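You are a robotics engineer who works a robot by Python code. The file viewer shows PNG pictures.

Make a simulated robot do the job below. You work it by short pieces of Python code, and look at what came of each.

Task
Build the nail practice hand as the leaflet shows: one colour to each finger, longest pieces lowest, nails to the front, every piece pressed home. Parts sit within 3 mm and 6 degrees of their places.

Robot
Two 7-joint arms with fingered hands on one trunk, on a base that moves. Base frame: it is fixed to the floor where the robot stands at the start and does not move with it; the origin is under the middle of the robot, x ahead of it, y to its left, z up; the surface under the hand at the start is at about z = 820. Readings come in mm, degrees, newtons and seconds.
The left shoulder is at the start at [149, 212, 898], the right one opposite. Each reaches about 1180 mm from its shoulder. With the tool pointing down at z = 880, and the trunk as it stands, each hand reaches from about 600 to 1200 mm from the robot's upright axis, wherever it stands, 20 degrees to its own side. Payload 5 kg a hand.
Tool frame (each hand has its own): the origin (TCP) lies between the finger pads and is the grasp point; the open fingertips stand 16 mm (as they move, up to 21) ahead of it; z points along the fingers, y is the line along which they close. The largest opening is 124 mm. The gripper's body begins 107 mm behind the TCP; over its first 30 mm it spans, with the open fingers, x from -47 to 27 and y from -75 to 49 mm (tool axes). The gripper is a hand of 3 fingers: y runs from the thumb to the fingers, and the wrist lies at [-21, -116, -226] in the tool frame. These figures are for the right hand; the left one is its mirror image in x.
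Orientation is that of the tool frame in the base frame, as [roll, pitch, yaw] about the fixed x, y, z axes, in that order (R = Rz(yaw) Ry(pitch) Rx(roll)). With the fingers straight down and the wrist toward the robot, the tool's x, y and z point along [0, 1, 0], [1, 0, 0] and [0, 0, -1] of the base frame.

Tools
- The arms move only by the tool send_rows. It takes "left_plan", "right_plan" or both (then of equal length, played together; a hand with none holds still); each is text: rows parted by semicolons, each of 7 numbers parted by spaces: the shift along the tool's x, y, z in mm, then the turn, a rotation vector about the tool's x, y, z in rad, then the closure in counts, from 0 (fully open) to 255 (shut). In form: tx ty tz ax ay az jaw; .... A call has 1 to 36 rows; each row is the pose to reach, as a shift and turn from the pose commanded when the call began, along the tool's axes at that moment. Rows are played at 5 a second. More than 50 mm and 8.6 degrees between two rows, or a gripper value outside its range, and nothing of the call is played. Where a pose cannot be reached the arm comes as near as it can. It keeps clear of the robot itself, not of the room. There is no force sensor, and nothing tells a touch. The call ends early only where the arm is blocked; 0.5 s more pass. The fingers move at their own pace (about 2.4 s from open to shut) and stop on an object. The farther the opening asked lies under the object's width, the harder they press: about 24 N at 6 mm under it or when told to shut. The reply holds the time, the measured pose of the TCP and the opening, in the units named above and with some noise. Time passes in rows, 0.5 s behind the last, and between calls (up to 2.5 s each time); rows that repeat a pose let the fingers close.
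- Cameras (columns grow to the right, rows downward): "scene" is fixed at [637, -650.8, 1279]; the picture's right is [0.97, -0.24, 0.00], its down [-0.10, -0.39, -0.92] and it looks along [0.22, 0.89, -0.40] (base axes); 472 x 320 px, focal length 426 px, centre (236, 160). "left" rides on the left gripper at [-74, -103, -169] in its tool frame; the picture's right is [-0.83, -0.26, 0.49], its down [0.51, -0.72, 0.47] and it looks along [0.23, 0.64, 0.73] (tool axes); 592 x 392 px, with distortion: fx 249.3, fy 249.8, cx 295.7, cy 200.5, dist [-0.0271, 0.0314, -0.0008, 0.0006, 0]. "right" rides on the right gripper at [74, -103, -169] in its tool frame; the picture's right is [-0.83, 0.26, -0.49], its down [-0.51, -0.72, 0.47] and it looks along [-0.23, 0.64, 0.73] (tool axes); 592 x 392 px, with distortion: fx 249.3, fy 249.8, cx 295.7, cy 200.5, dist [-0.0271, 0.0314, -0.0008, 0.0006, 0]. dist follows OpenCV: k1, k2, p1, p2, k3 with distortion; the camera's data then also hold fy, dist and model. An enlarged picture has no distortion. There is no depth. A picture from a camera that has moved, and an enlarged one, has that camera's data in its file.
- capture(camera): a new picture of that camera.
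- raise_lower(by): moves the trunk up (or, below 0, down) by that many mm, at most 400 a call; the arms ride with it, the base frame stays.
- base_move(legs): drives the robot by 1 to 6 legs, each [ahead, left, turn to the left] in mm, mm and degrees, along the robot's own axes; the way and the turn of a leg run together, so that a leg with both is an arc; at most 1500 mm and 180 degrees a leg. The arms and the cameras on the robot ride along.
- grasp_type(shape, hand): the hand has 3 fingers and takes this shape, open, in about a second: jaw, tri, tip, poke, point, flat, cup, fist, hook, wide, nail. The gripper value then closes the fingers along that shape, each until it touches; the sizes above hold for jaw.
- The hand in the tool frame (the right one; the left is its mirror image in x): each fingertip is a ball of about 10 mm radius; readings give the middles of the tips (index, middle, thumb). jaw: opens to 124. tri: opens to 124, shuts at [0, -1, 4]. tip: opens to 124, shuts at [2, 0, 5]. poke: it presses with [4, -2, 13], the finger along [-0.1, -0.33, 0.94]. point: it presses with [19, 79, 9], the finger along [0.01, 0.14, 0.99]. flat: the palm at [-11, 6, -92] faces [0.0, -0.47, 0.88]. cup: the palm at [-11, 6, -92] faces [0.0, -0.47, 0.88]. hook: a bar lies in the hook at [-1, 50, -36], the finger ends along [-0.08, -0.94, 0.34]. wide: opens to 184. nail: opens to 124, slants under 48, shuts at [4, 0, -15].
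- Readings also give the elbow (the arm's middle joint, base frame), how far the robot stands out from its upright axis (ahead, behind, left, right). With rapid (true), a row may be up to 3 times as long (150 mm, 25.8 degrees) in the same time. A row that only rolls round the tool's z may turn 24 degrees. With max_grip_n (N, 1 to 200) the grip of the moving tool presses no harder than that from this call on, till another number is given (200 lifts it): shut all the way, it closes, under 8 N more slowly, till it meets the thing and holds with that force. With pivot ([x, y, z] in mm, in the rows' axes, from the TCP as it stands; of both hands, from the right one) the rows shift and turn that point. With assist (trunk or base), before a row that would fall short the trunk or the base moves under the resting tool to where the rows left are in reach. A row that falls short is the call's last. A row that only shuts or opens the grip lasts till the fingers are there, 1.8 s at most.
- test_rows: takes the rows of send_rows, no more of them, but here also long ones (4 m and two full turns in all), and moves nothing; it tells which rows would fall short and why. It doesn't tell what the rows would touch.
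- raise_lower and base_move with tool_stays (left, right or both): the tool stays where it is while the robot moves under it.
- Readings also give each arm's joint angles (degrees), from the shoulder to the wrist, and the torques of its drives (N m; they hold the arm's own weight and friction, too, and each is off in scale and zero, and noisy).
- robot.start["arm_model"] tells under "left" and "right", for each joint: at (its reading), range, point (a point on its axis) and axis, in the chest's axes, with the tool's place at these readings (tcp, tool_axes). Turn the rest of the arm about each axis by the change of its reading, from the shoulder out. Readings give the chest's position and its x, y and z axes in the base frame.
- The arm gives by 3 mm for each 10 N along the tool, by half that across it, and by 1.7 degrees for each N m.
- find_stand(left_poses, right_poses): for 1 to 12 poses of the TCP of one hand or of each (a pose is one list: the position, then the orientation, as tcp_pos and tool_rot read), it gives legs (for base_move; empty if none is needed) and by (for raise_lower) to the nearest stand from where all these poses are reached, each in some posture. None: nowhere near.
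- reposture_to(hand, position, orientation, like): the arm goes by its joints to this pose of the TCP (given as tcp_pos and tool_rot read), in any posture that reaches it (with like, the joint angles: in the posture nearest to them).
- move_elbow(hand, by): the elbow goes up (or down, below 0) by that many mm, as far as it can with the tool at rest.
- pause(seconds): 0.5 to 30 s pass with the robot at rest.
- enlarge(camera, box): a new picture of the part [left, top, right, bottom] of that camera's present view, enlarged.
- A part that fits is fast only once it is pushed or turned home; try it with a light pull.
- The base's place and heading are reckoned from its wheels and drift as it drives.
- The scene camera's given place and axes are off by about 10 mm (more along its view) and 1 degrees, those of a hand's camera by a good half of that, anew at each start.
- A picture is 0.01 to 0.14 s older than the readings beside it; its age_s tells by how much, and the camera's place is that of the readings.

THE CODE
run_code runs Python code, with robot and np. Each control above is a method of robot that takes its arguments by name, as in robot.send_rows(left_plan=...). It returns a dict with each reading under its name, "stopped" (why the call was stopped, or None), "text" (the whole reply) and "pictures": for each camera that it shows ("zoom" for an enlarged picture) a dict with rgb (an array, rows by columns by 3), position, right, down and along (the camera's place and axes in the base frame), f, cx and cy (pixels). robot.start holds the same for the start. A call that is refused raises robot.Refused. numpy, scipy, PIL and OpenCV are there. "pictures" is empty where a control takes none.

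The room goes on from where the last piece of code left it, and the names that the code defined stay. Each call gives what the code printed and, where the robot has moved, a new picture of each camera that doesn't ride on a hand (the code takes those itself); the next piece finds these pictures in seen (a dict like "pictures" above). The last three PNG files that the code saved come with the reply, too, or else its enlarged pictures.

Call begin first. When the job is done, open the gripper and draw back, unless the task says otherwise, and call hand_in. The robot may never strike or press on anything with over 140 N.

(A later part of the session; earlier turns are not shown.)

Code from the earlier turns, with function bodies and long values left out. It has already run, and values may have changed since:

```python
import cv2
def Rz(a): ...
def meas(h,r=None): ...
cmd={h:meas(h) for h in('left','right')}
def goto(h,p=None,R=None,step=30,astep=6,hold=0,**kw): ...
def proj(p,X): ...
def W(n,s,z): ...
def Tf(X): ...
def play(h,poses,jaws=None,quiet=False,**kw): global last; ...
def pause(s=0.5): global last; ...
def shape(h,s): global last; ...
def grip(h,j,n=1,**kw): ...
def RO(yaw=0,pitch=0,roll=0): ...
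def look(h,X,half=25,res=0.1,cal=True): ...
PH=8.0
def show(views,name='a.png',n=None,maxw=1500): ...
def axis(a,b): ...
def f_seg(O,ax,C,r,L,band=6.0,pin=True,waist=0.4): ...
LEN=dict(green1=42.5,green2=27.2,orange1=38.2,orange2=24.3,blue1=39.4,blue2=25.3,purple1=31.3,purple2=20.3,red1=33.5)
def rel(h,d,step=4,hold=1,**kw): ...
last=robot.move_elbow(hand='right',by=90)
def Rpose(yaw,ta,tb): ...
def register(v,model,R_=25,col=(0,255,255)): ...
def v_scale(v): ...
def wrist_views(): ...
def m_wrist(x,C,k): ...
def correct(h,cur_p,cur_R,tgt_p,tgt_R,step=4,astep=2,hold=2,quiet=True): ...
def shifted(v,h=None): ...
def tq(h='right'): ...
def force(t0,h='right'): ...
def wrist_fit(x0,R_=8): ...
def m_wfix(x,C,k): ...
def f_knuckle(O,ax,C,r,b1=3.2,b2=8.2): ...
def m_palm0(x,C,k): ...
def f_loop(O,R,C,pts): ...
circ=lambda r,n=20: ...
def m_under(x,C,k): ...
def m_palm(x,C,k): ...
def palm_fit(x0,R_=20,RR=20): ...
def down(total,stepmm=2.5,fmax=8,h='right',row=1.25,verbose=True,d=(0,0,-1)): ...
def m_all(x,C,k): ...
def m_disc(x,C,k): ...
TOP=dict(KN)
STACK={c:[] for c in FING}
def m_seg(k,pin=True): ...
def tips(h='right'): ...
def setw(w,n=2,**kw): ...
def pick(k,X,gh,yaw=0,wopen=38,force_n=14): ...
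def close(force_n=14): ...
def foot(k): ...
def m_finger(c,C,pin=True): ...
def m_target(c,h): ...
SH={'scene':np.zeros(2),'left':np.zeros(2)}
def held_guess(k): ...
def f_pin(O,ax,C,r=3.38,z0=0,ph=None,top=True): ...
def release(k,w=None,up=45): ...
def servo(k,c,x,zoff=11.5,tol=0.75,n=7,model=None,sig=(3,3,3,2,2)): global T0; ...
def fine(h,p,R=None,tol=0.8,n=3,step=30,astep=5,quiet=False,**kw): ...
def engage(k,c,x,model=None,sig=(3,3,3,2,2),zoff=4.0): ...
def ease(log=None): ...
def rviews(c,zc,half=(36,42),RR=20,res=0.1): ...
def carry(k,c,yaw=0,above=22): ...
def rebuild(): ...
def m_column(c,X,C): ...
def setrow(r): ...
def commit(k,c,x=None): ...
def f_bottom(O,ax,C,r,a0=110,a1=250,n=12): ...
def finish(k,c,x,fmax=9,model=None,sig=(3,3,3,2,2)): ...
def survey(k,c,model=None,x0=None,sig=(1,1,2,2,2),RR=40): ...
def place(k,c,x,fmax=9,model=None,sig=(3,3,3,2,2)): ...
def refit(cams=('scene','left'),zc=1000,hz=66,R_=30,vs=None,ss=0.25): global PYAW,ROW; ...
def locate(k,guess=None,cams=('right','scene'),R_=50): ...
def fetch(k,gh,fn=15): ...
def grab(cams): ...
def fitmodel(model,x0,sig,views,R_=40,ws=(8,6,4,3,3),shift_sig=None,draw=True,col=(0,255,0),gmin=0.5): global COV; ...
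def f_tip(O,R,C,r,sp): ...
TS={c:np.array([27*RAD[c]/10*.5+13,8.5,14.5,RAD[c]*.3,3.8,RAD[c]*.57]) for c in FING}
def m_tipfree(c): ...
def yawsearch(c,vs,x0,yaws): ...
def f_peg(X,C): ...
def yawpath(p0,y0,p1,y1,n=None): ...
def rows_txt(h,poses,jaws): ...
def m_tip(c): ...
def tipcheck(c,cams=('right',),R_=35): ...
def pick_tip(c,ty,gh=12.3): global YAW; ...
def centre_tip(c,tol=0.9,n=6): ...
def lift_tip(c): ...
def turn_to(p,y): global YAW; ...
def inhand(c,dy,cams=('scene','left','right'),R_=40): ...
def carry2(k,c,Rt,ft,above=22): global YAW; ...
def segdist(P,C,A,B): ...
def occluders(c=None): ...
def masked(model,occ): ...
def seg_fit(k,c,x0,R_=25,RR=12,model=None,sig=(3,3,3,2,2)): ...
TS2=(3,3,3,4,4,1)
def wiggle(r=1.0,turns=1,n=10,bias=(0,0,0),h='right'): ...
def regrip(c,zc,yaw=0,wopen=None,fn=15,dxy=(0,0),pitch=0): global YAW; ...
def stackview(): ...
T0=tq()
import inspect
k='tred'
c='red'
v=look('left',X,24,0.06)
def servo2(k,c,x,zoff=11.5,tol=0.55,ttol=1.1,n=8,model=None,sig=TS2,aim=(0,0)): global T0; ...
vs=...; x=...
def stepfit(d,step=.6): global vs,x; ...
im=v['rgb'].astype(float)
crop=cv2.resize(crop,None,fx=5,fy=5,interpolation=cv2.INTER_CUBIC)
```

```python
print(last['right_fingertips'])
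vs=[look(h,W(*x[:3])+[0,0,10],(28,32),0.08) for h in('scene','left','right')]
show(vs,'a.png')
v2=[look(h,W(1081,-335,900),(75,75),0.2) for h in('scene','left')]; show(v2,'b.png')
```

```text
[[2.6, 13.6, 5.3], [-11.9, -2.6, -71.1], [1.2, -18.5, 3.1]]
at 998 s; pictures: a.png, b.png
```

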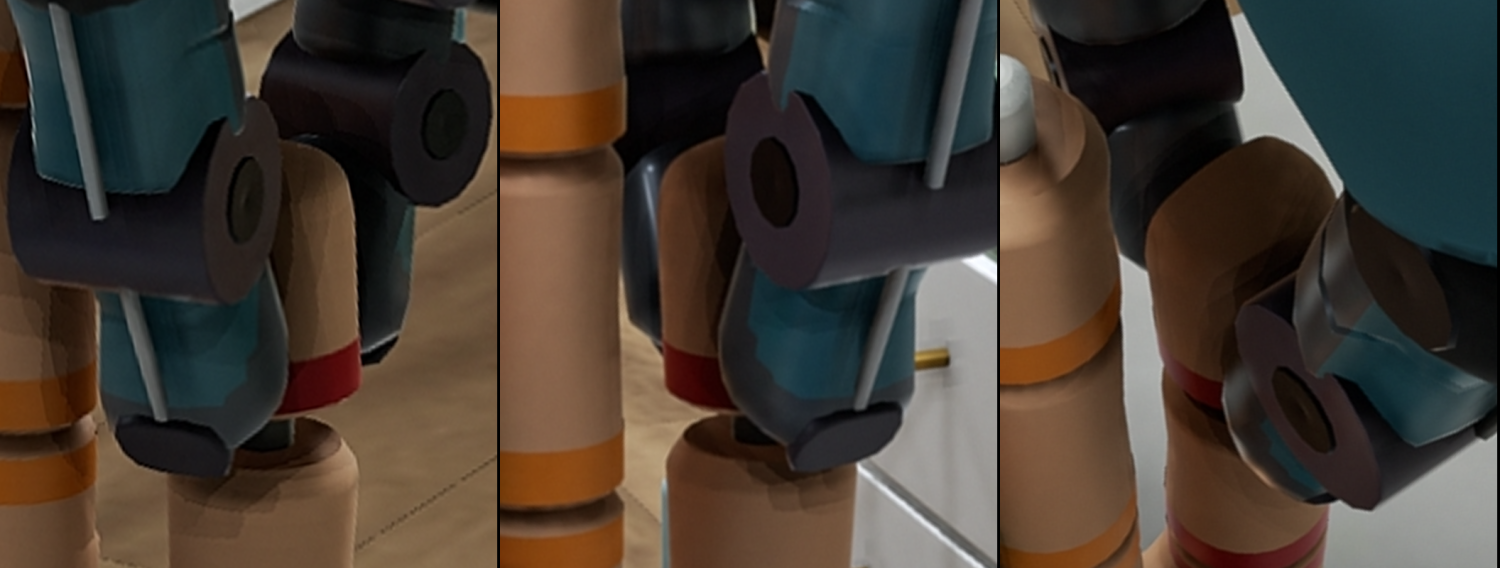

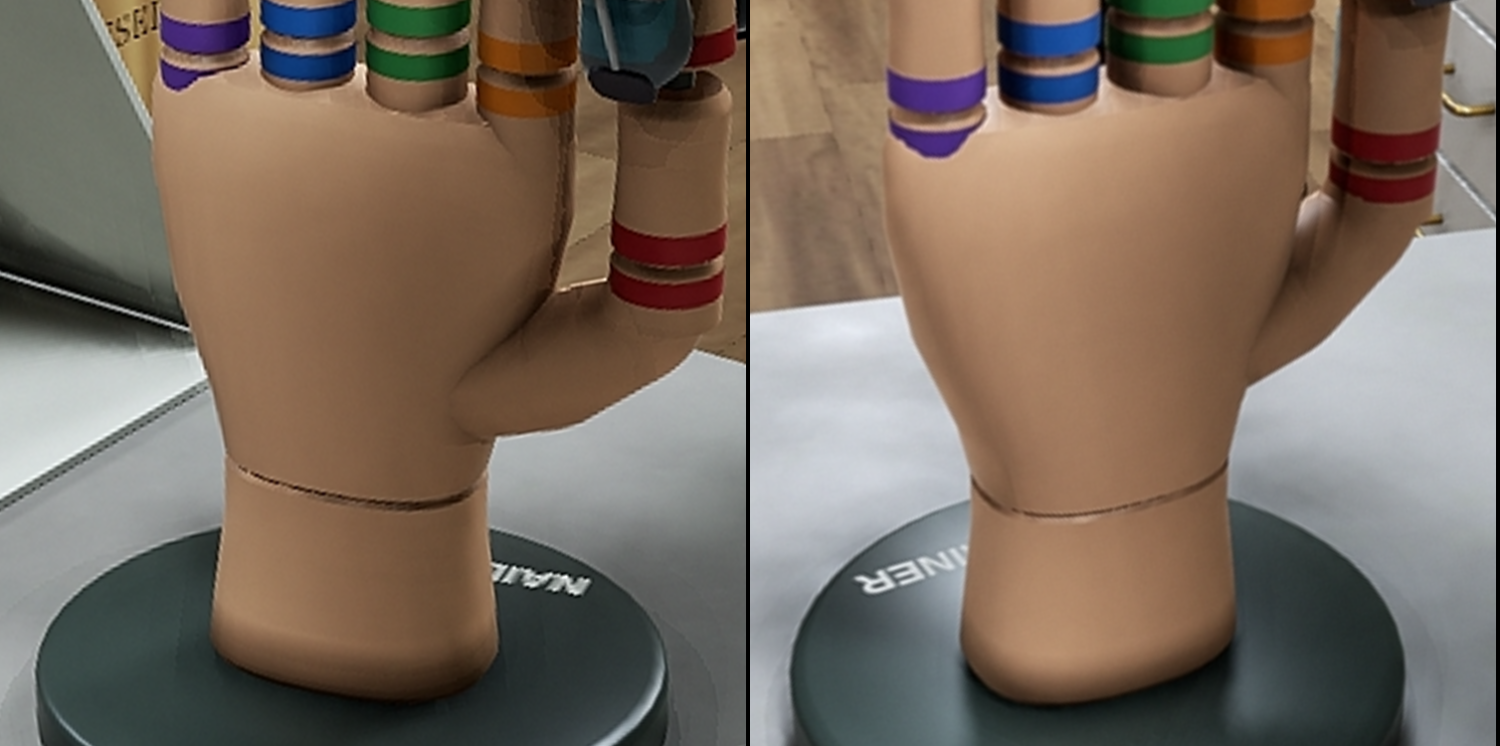

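```python
setw(34,2); pause(.5); print(last['right_grip_width'],last['right_fingertips'],force(T0))
x,vs,q,qs=seg_fit(k,c,x,model=m_tip(c),sig=TS2); show(vs)
```

```text
35.4 [[1.5, 27.1, 5.0], [-13.5, -4.4, -56.9], [0.1, -28.1, 3.4]] [0.58 0.12 0.27]
off [0.19 0.12 6.77] rest [ 0.17  3.54 14.01] q [0.43, 0.37] [0.82, 0.84] sh [-0.05  0.97] [0.06 0.89] tcp [1098.68 -396.23  989.8 ]
at 1000 s; pictures: scene, a.png
```

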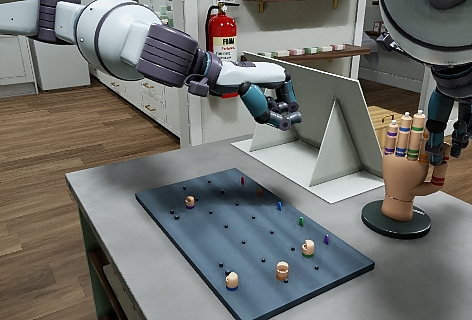

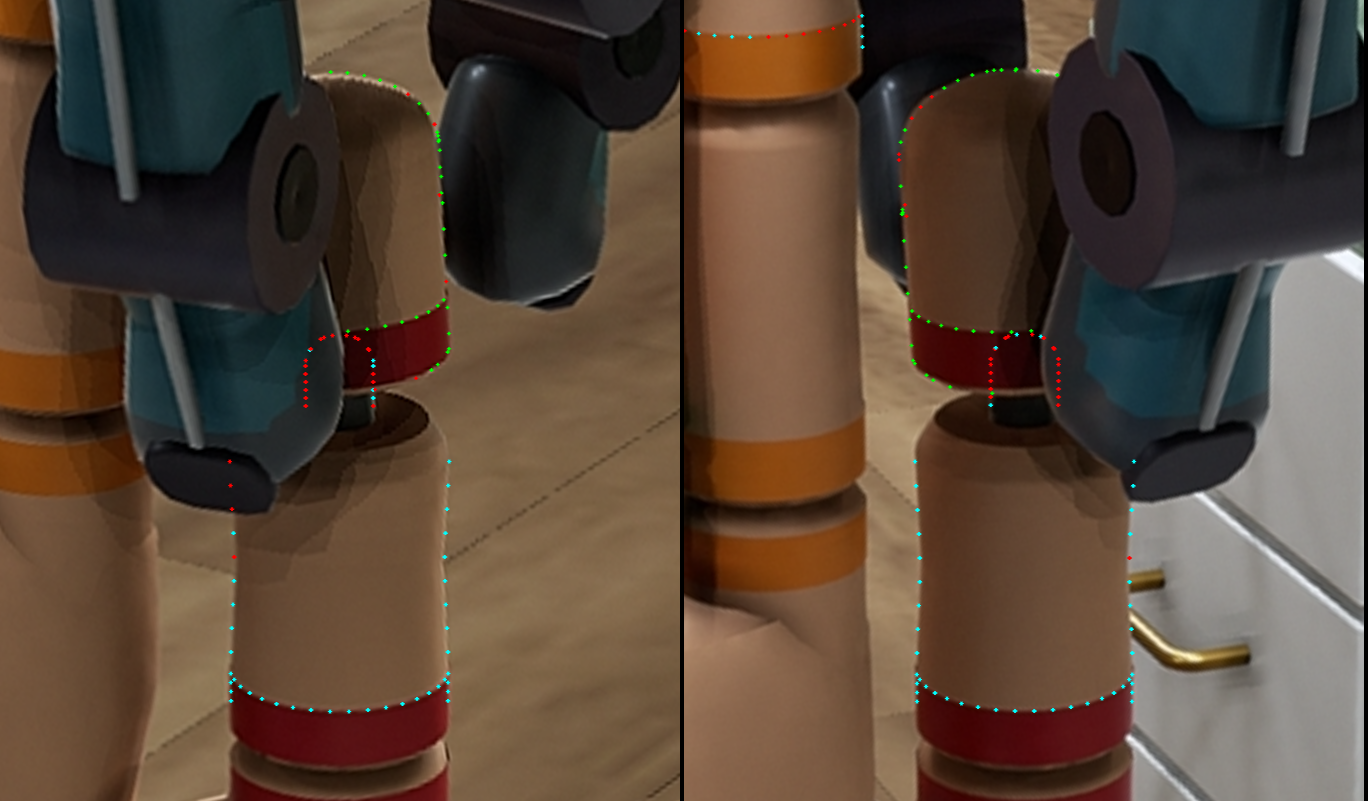

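```python
print(PH)
R=RO(7); t=np.r_[TOP[c][:2],x[2]+9.5]+W(0,0.5,0)-R@[1.1,-0.3,4.2]
fine('right',t,R,step=2,astep=1.5,n=4,tol=0.7); YAW=7
T0=tq(); close(8); pause(.5); print(force(T0))
x,vs,q,qs=seg_fit(k,c,x,model=m_tip(c),sig=TS2); show(vs)
```

```text
8.0
right at [1096.65 -392.91  994.7 ] miss [-0.8  -0.23  1.61] rot [-0.04  0.3   0.1 ] w 35.4 n 4
closed 17.9 [[3.3, 15.9, 5.6], [-12.6, -5.2, -66.5], [-0.2, -20.4, 3.5]]
[ 4.31  0.48 -1.16]
off [-0.13  0.19  7.24] rest [-1.    6.02 13.94] q [0.51, 0.37] [0.72, 0.79] sh [-0.53  1.38] [0.94 1.22] tcp [1096.91 -393.09  994.9 ]
at 1009 s; pictures: scene, a.png
```

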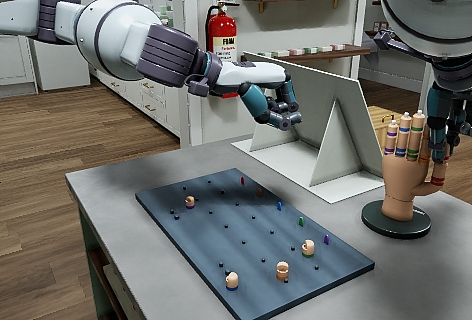

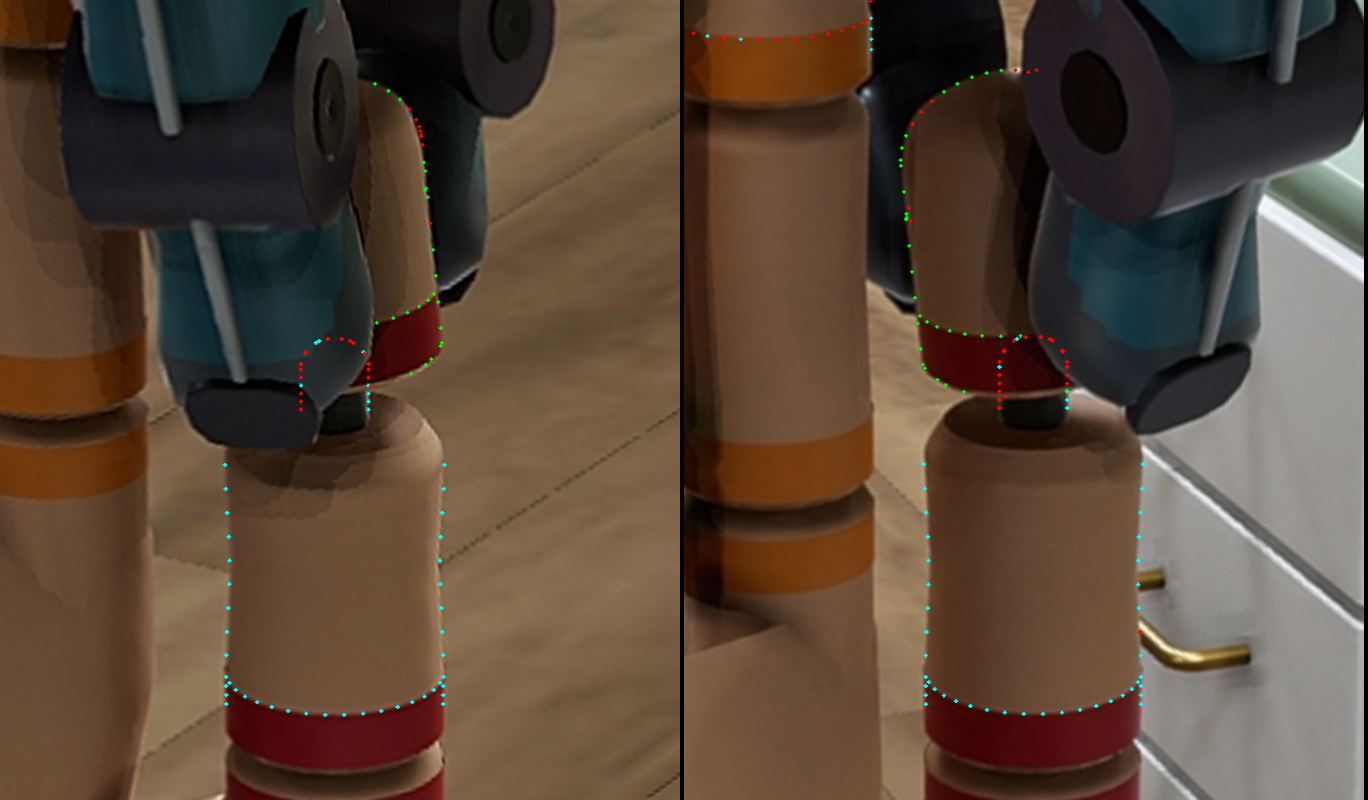

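```python
SH0={'scene':np.array([0.0,1.0]),'left':np.array([0.08,0.87])}
def lean(vs):
    A=np.array([Tf(v_['right'])[:2] for v_ in vs]); b=np.array([SH[v_['h']][0]-SH0[v_['h']][0] for v_ in vs]); return np.linalg.solve(A,b)
print(lean(vs))
def align(dz=0,lev=11.0,g=0.8):
    d=-lean(vs)-np.radians(x[3:5])*lev; print('corr',d)
    return stepfit((*(g*d),dz))
f=align(-1.0); print(lean(vs)); f=align(-0.6); print(lean(vs)); show(vs)
```

```text
[-1.56 -0.34]
corr [ 1.75 -0.82]
F [ 3.56  0.91 -0.06] w 17.3
off [0.2  0.17 7.15] rest [-1.22  6.18 13.93] q [0.43, 0.39] [0.81, 0.81] sh [0.2  1.22] [0.38 0.94] tcp [1097.22 -393.08  993.5 ]
[-0.09 -0.29]
corr [ 0.32 -0.9 ]
F [3.11 0.33 1.11] w 15.8
off [0.12 0.02 6.94] rest [-0.79  6.78 13.92] q [0.44, 0.35] [0.75, 0.8] sh [0.74 1.52] [0.93 0.97] tcp [1097.46 -394.72  995.1 ]
[-0.04 -0.9 ]
at 1012 s; pictures: scene, a.png
```

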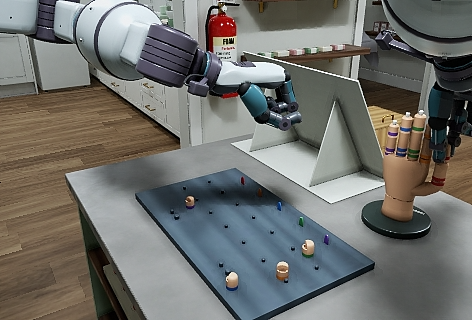

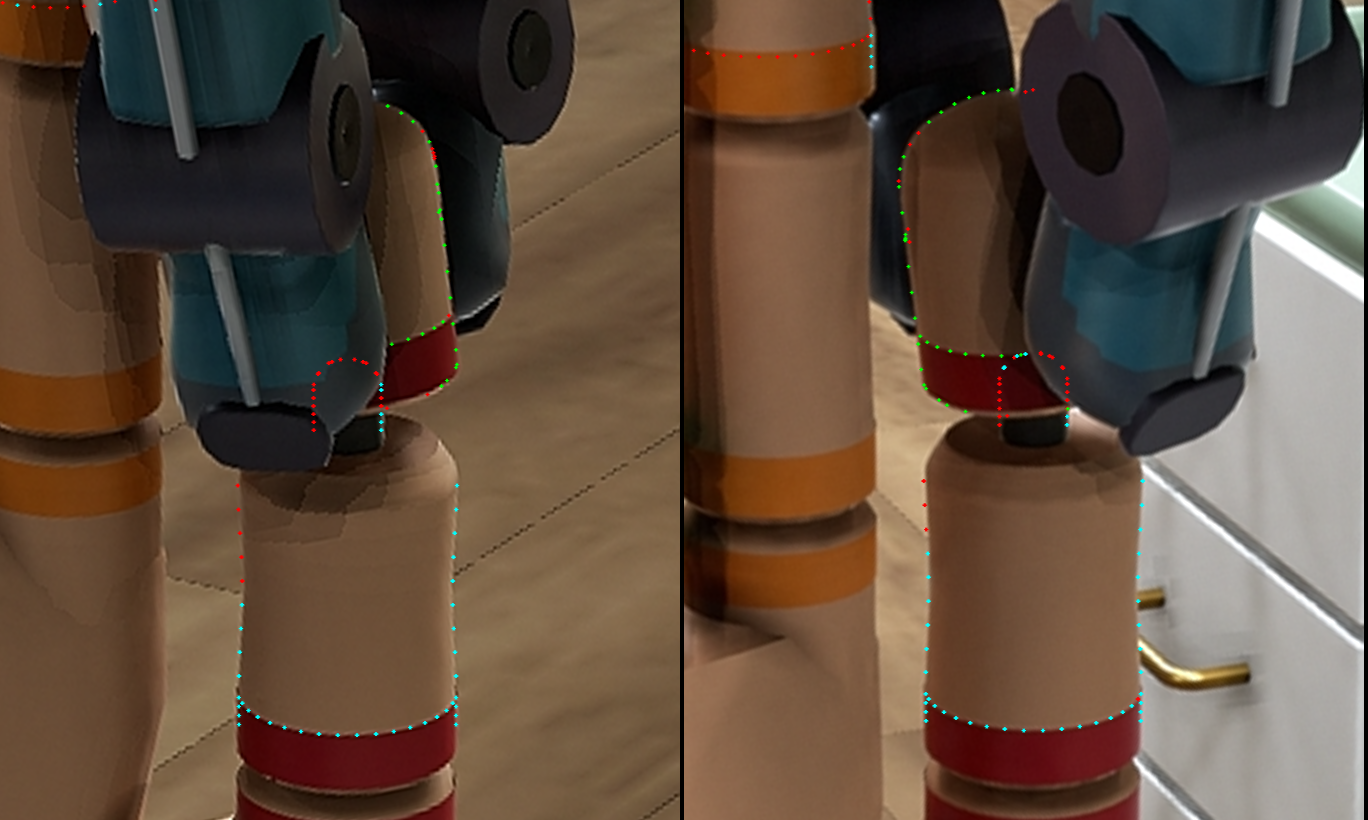

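```python
def straighten(dz=0,g=1.0,extra=(0,0)):
    global x,vs
    cur=W(*x[:3]); l=lean(vs); z0=meas('right')[0][2]
    correct('right',cur,Rpose(0,g*x[3],g*x[4]),cur+W(-0.8*l[0]+extra[0],-0.8*l[1]+extra[1],dz),Rpose(0,0,0),step=1,astep=1.5); pause(.5)
    f=force(T0); x,vs,q,qs=seg_fit(k,c,[*x[:3],0,0,x[5]],model=m_tip(c),sig=TS2); print('F',f,'w',last['right_grip_width'],'lean',lean(vs)); return f
f=straighten(0,extra=(0,0.4)); f=straighten(-0.6); show(vs)
```

```text
off [ 0.21 -0.15  6.75] rest [ 0.08  1.05 13.87] q [0.4, 0.32] [0.73, 0.87] sh [0.8 1.4] [0.88 0.98] tcp [1098.36 -396.24  994.1 ]
F [4.37 0.79 1.24] w 15.7 lean [ 0.09 -0.89]
off [0.35 0.01 6.68] rest [-0.39  0.7  13.93] q [0.43, 0.36] [0.8, 0.82] sh [0.74 1.02] [0.28 0.67] tcp [1098.32 -395.7   992.8 ]
F [3.77 0.35 1.76] w 15.7 lean [ 0.67 -0.46]
at 1015 s; pictures: scene, a.png
```

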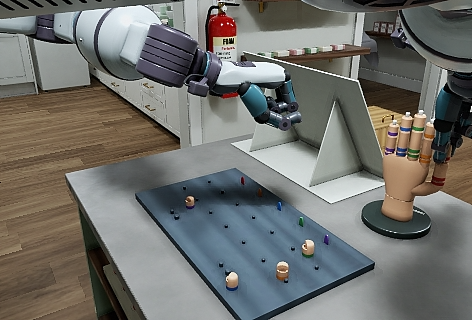

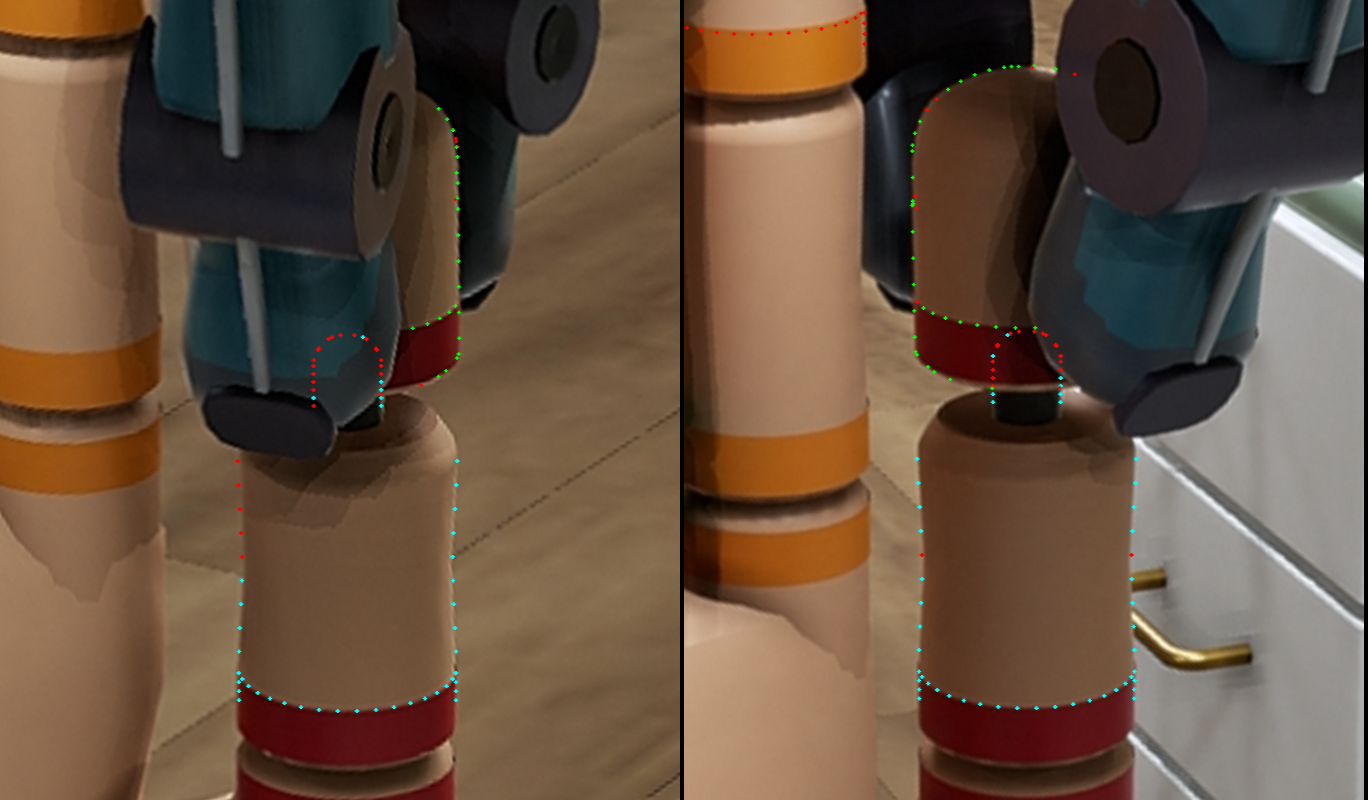

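```python
def twist(angs,dz=0):
    global x,vs
    p,R=cmd['right']; pm,Rm=meas('right'); cc=p+(W(*x[:3])-pm); z0=pm[2]; n=len(angs)
    poses=[(cc+Rz(a)@(p-cc)+[0,0,dz*min(1,(i+1)/4)],Rz(a)@R) for i,a in enumerate(angs)]; poses+=[poses[-1]]*2
    play('right',poses,quiet=True); pause(.5); f=force(T0)
    x,vs,q,qs=seg_fit(k,c,[*x[:2],x[2]+meas('right')[0][2]-z0,*x[3:]],model=m_tip(c),sig=TS2); print('F',f,'w',last['right_grip_width'],'lean',lean(vs)); return f
f=twist([2,4,6,4,2,0,-2,-4,-6,-4,-2,0],-1.0); show(vs)
```

```text
off [0.51 0.31 5.97] rest [-1.41  3.66 13.79] q [0.43, 0.35] [0.77, 0.72] sh [0.27 0.76] [-0.37  0.57] tcp [1098.44 -394.59  991.4 ]
F [ 2.23 -0.58 -0.11] w 15.4 lean [0.81 0.18]
at 1019 s; pictures: scene, a.png
```

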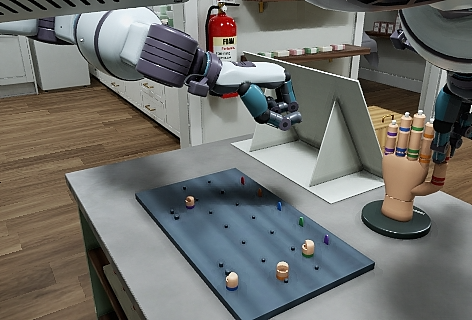

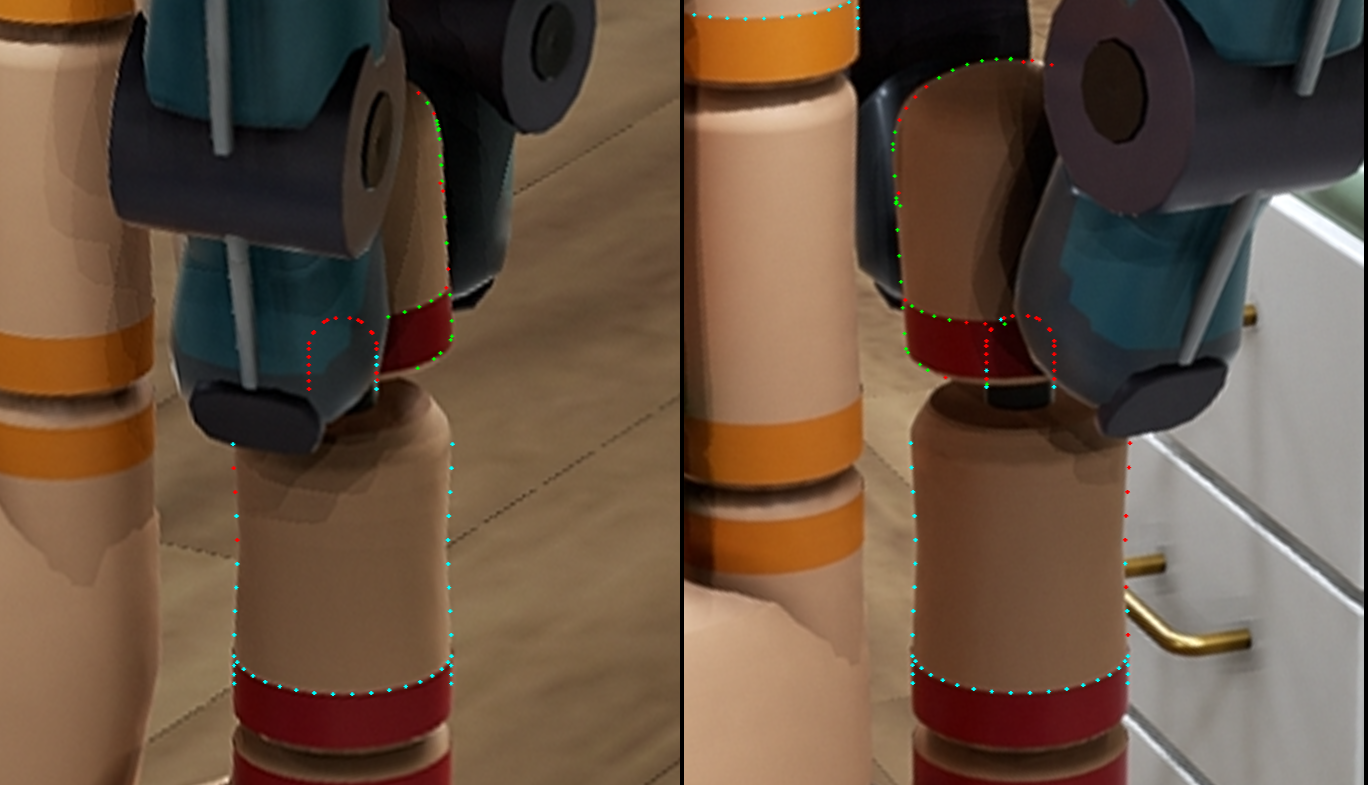

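```python
for i in range(2):
    f=twist([2,4,6,4,2,0,-2,-4,-6,-4,-2,0],-2.0)
    if f[2]>5 or last['right_grip_width']<13: break
show(vs)
```

```text
off [0.32 0.27 5.66] rest [-2.14  8.16 13.73] q [0.41, 0.31] [0.79, 0.77] sh [0.39 0.76] [-0.45  0.56] tcp [1098.17 -394.09  990.  ]
F [4.84 0.07 2.6 ] w 15.0 lean [1.04 0.18]
off [0.04 0.24 5.28] rest [ 1.49 10.14 13.66] q [0.38, 0.33] [0.75, 0.8] sh [0.34 0.96] [-0.08  0.73] tcp [1097.98 -395.08  988.9 ]
F [ 4.01 -0.04  2.34] w 15.9 lean [ 0.58 -0.05]
at 1025 s; pictures: scene, a.png
```

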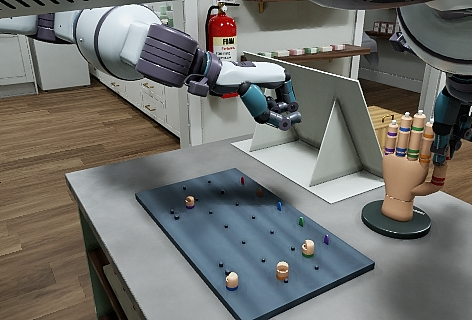

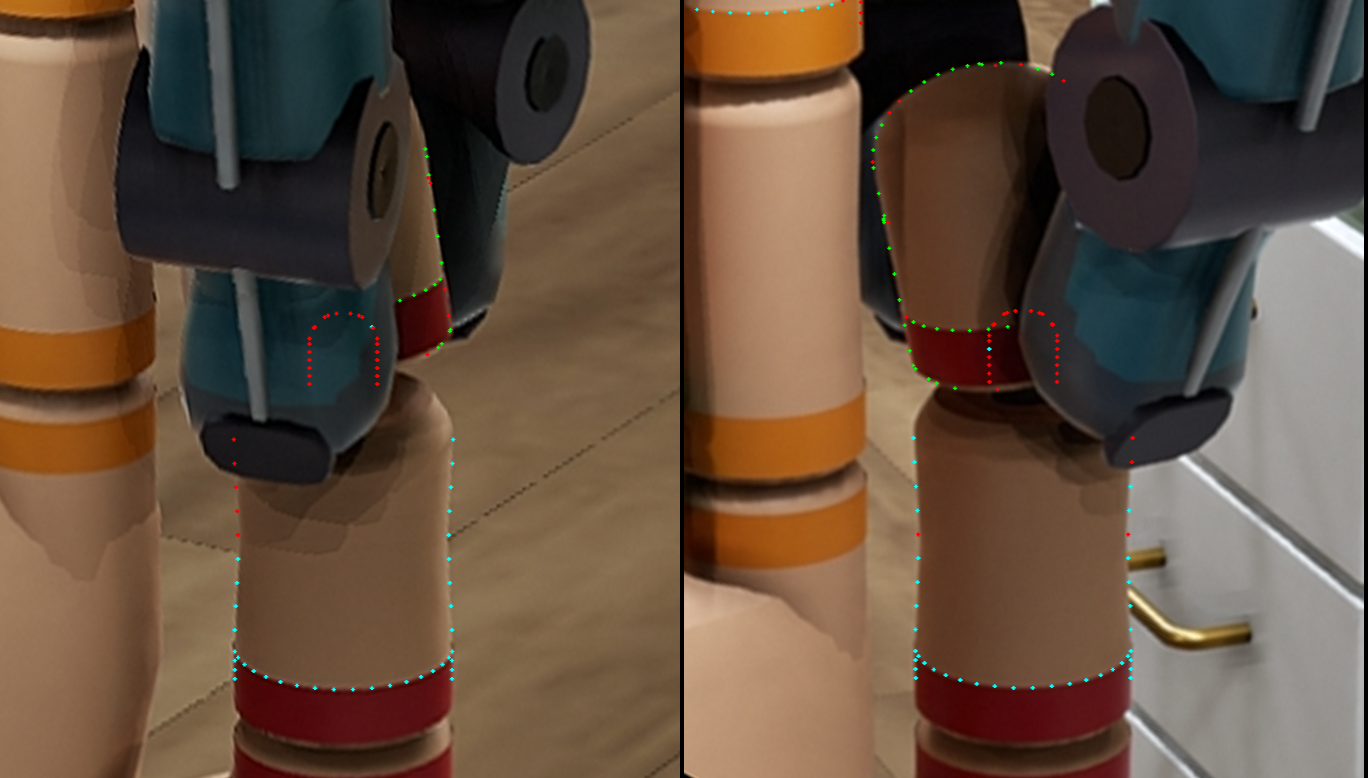

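```python
setw(36,2); pause(.5); print(force(T0))
x,vs1,q,qs=seg_fit(k,c,x,model=m_tip(c),sig=TS2)
rel('right',(0,-1,48),step=6,quiet=True); goto('right',cmd['right'][0]+[0,0,15],RO(7),step=6,astep=2,hold=1,quiet=True); pause(.5)
x,vs,q,qs=seg_fit(k,c,x,model=m_tip(c),sig=TS2); show(vs)
```

```text
[ 2.23  0.57 -0.57]
off [0.03 0.26 5.24] rest [ 1.72 10.1  13.64] q [0.38, 0.35] [0.85, 0.79] sh [0.27 0.85] [-0.2   0.64] tcp [1097.81 -394.61  986.5 ]
off [0.1  0.12 5.25] rest [ 1.66 10.21 13.71] q [0.45, 0.36] [0.79, 0.88] sh [0.26 0.85] [-0.41  0.59] tcp [1098.67 -395.91 1051.  ]
at 1032 s; pictures: scene, a.png
```

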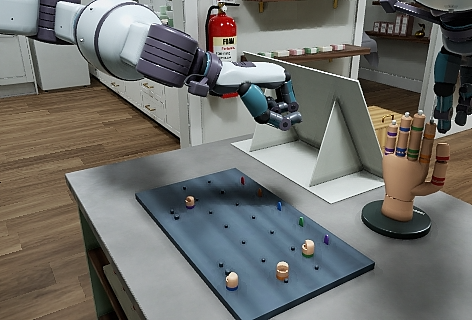

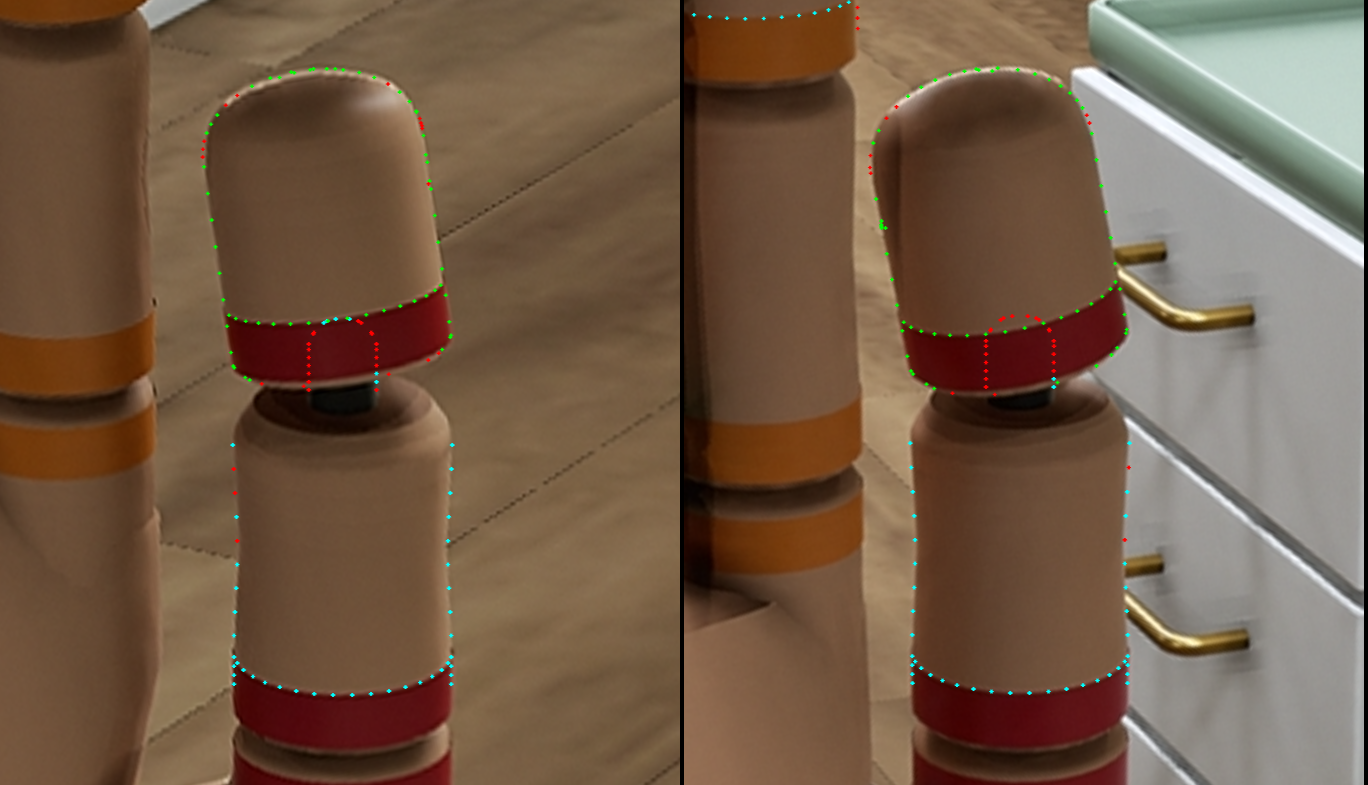

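```python
x_red=x.copy()
goto('right',W(1040,-420,1110),RO(7),step=15,quiet=True)
shape('right','poke'); print(last['right_fingertips'],last['right_grip_width'])
grip('right',255,4,max_grip_n=20); pause(.5); print(last['right_fingertips'],last['right_grip_width'])
goto('right',W(1097,-405,1035),RO(7,0,0),step=10,quiet=True) if False else None
pm,Rm=meas('right'); vs=[look(h,pm+[0,0,25],(70,60),0.25) for h in('left','right')]; show(vs)
```

```text
[[4.5, 5.2, 4.7], [-13.2, -3.9, -54.0], [16.2, 0.1, -45.8]] 0.0
[[5.4, 1.2, 4.1], [-12.3, -2.9, -57.2], [9.6, -5.0, -49.9]] 0.0
at 1037 s; pictures: scene, a.png
```

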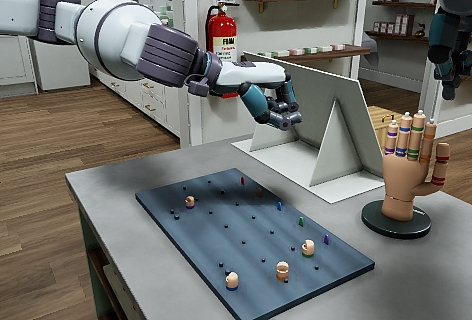

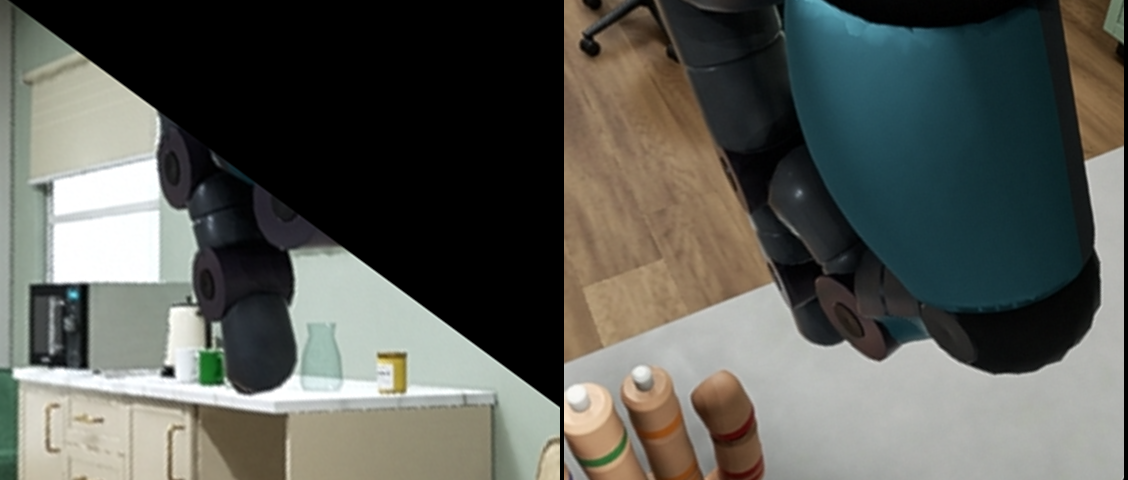

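```python
def idx(): 
    pm,Rm=meas('right'); return pm+Rm@np.array(last['right_fingertips'][0])
def dome(x,c): return W(*x[:3])+axis(x[3],x[4])*TS[c][0]
R=RO(7,0,3); D=dome(x_red,'red'); print(Tf(D))
t=D+[0,0,9+9]-R@np.array([5.4,1.2,4.1])
goto('right',np.r_[t[:2],1090],R,step=15,quiet=True); fine('right',t+[0,0,25],R,step=10,n=1,quiet=True); fine('right',t,R,step=5,n=3)
print(Tf(idx()),last['right_fingertips'])
vs=[look(h,D+[0,0,18],(45,55),0.13) for h in('scene','left')]
for v_ in vs:
    u=proj(v_,np.array([idx(),D]))+SH[v_['h']]/0.13; v_['ov']=v_['rgb'].copy()
    cv2.circle(v_['ov'],tuple(u[0].astype(int)),int(9/.13),(0,255,0),1); cv2.circle(v_['ov'],tuple(u[1].astype(int)),3,(255,0,0),-1)
show(vs)
```

```text
[1097.93 -386.93 1006.02]
right at [1097.6  -392.88 1027.7 ] miss [ 0.17 -0.23 -0.13] rot [-0.  0.  0.] w 0.0 n 0
[1098.1  -387.16 1023.89] [[5.4, 1.2, 4.1], [-12.3, -2.9, -57.2], [9.6, -5.0, -49.9]]
at 1044 s; pictures: scene, a.png
```

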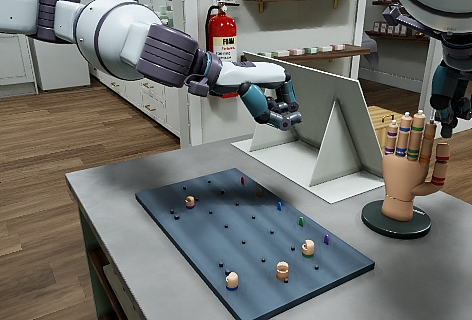

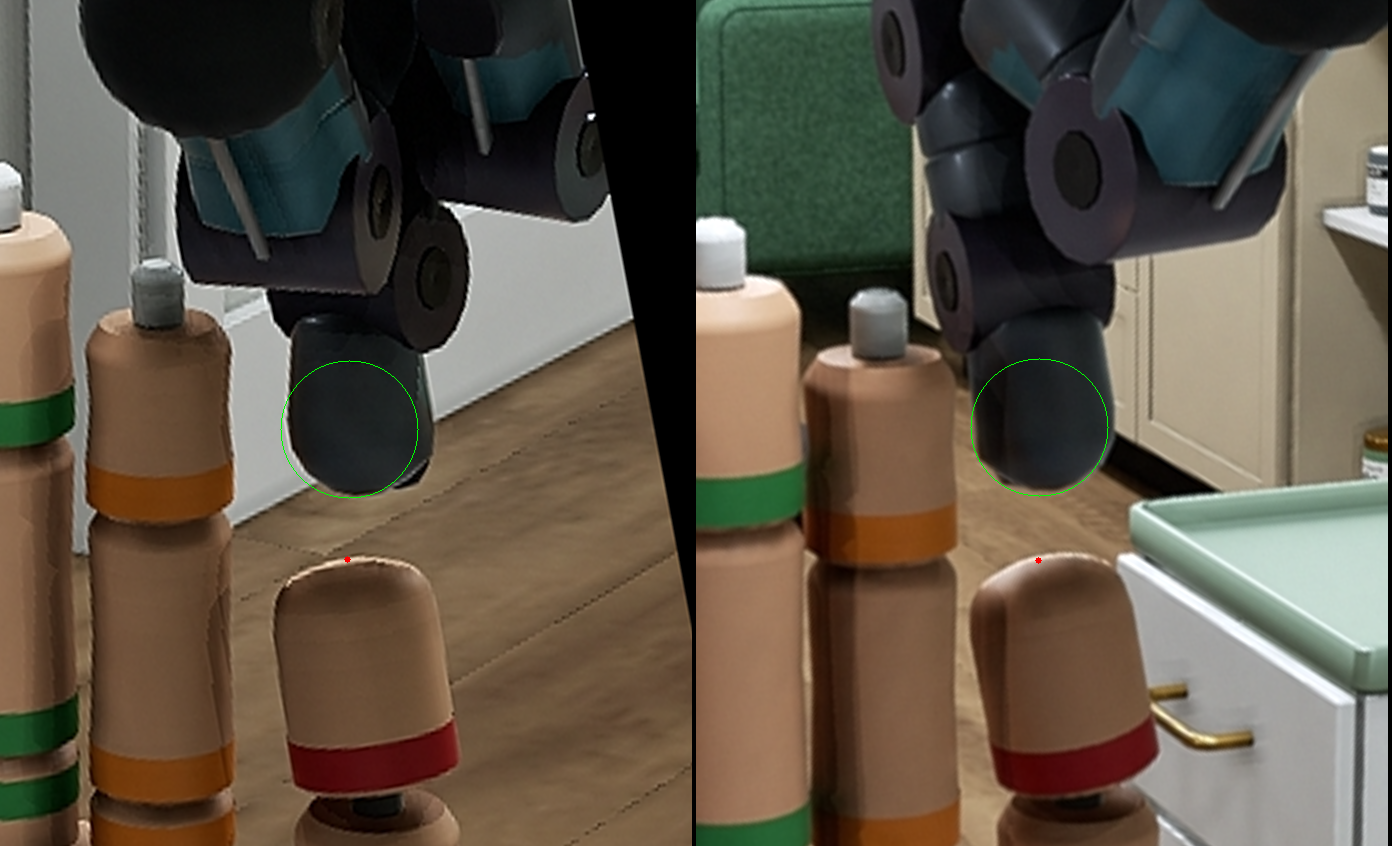

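```python
def tipfit(x0,R_=25):
    "fit of a tip under the poking finger"
    lo=TOP[c][2]-(LEN[STACK[c][-1][0]]+6); hi=x0[2]+TS[c][0]+16
    vs,qs=rviews(c,(lo+hi)/2,(34,(hi-lo)/2),RR=20)
    I=idx(); occ=[(I,I+[0,0,40],10.5)]+occluders(c)[4:]
    x,q,sh=fitmodel(masked(m_tip(c),occ),x0,TS2,vs,R_=R_)
    print('off',x[:3]-Tf(TOP[c]),'rest',x[3:],'q',qs,q,'lean',lean(vs),'finger',Tf(I-TOP[c]),'F',force(T0)); return x,vs
rel('right',(-1,1.3,-5),step=2,quiet=True); pause(.5); T0=tq()
log=down(7,1.0,fmax=1.6,row=1); pause(.5)
x,vs=tipfit(x_red); show(vs)
```

```text
[[   1.   1096.93 -389.54 1022.1    -1.48   -0.74    1.07]
 [   2.   1097.11 -390.33 1021.5    -1.52   -1.3     1.53]
 [   3.   1097.04 -390.2  1021.3    -3.19   -1.52    1.91]]
off [-0.01  0.1   5.21] rest [ 1.84 10.06 13.81] q [0.58, 0.38] [0.83, 0.77] lean [0.68 0.16] finger [ 0.53  7.63 44.86] F [-2.38 -1.12  1.19]
at 1048 s; pictures: scene, a.png
```

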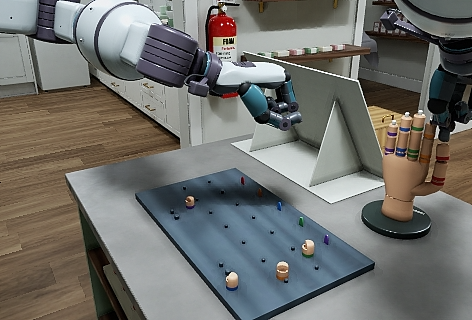

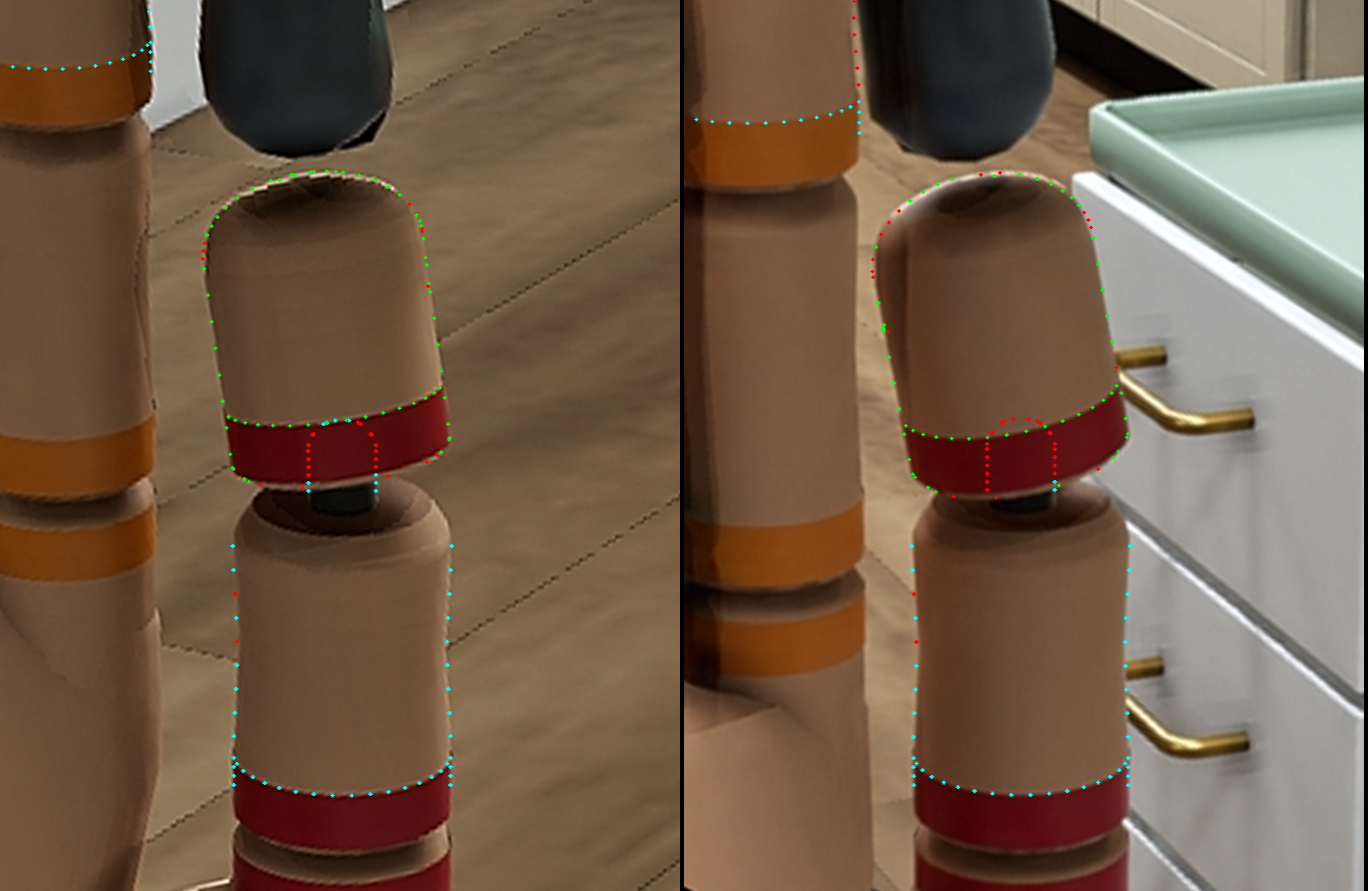

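```python
rel('right',(0,0,-3),step=1,quiet=True); pause(.5); x,vs=tipfit(x)
rel('right',(-0.5,-3,-0.3),step=.7,quiet=True); pause(.5); x,vs=tipfit([*x[:3],x[3],x[4]-3,x[5]]); show(vs)
```

```text
off [-0.01 -0.08  5.17] rest [ 3.64 10.52 13.88] q [0.48, 0.31] [0.8, 0.83] lean [ 0.54 -0.75] finger [ 0.54  7.37 42.62] F [ 0.2  -0.55  4.23]
off [-0.11 -0.42  5.25] rest [ 3.02  9.48 13.9 ] q [0.44, 0.25] [0.78, 0.84] lean [-0.58 -2.55] finger [-1.15  2.27 42.08] F [ 0.36 -0.72  3.48]
at 1051 s; pictures: scene, a.png
```

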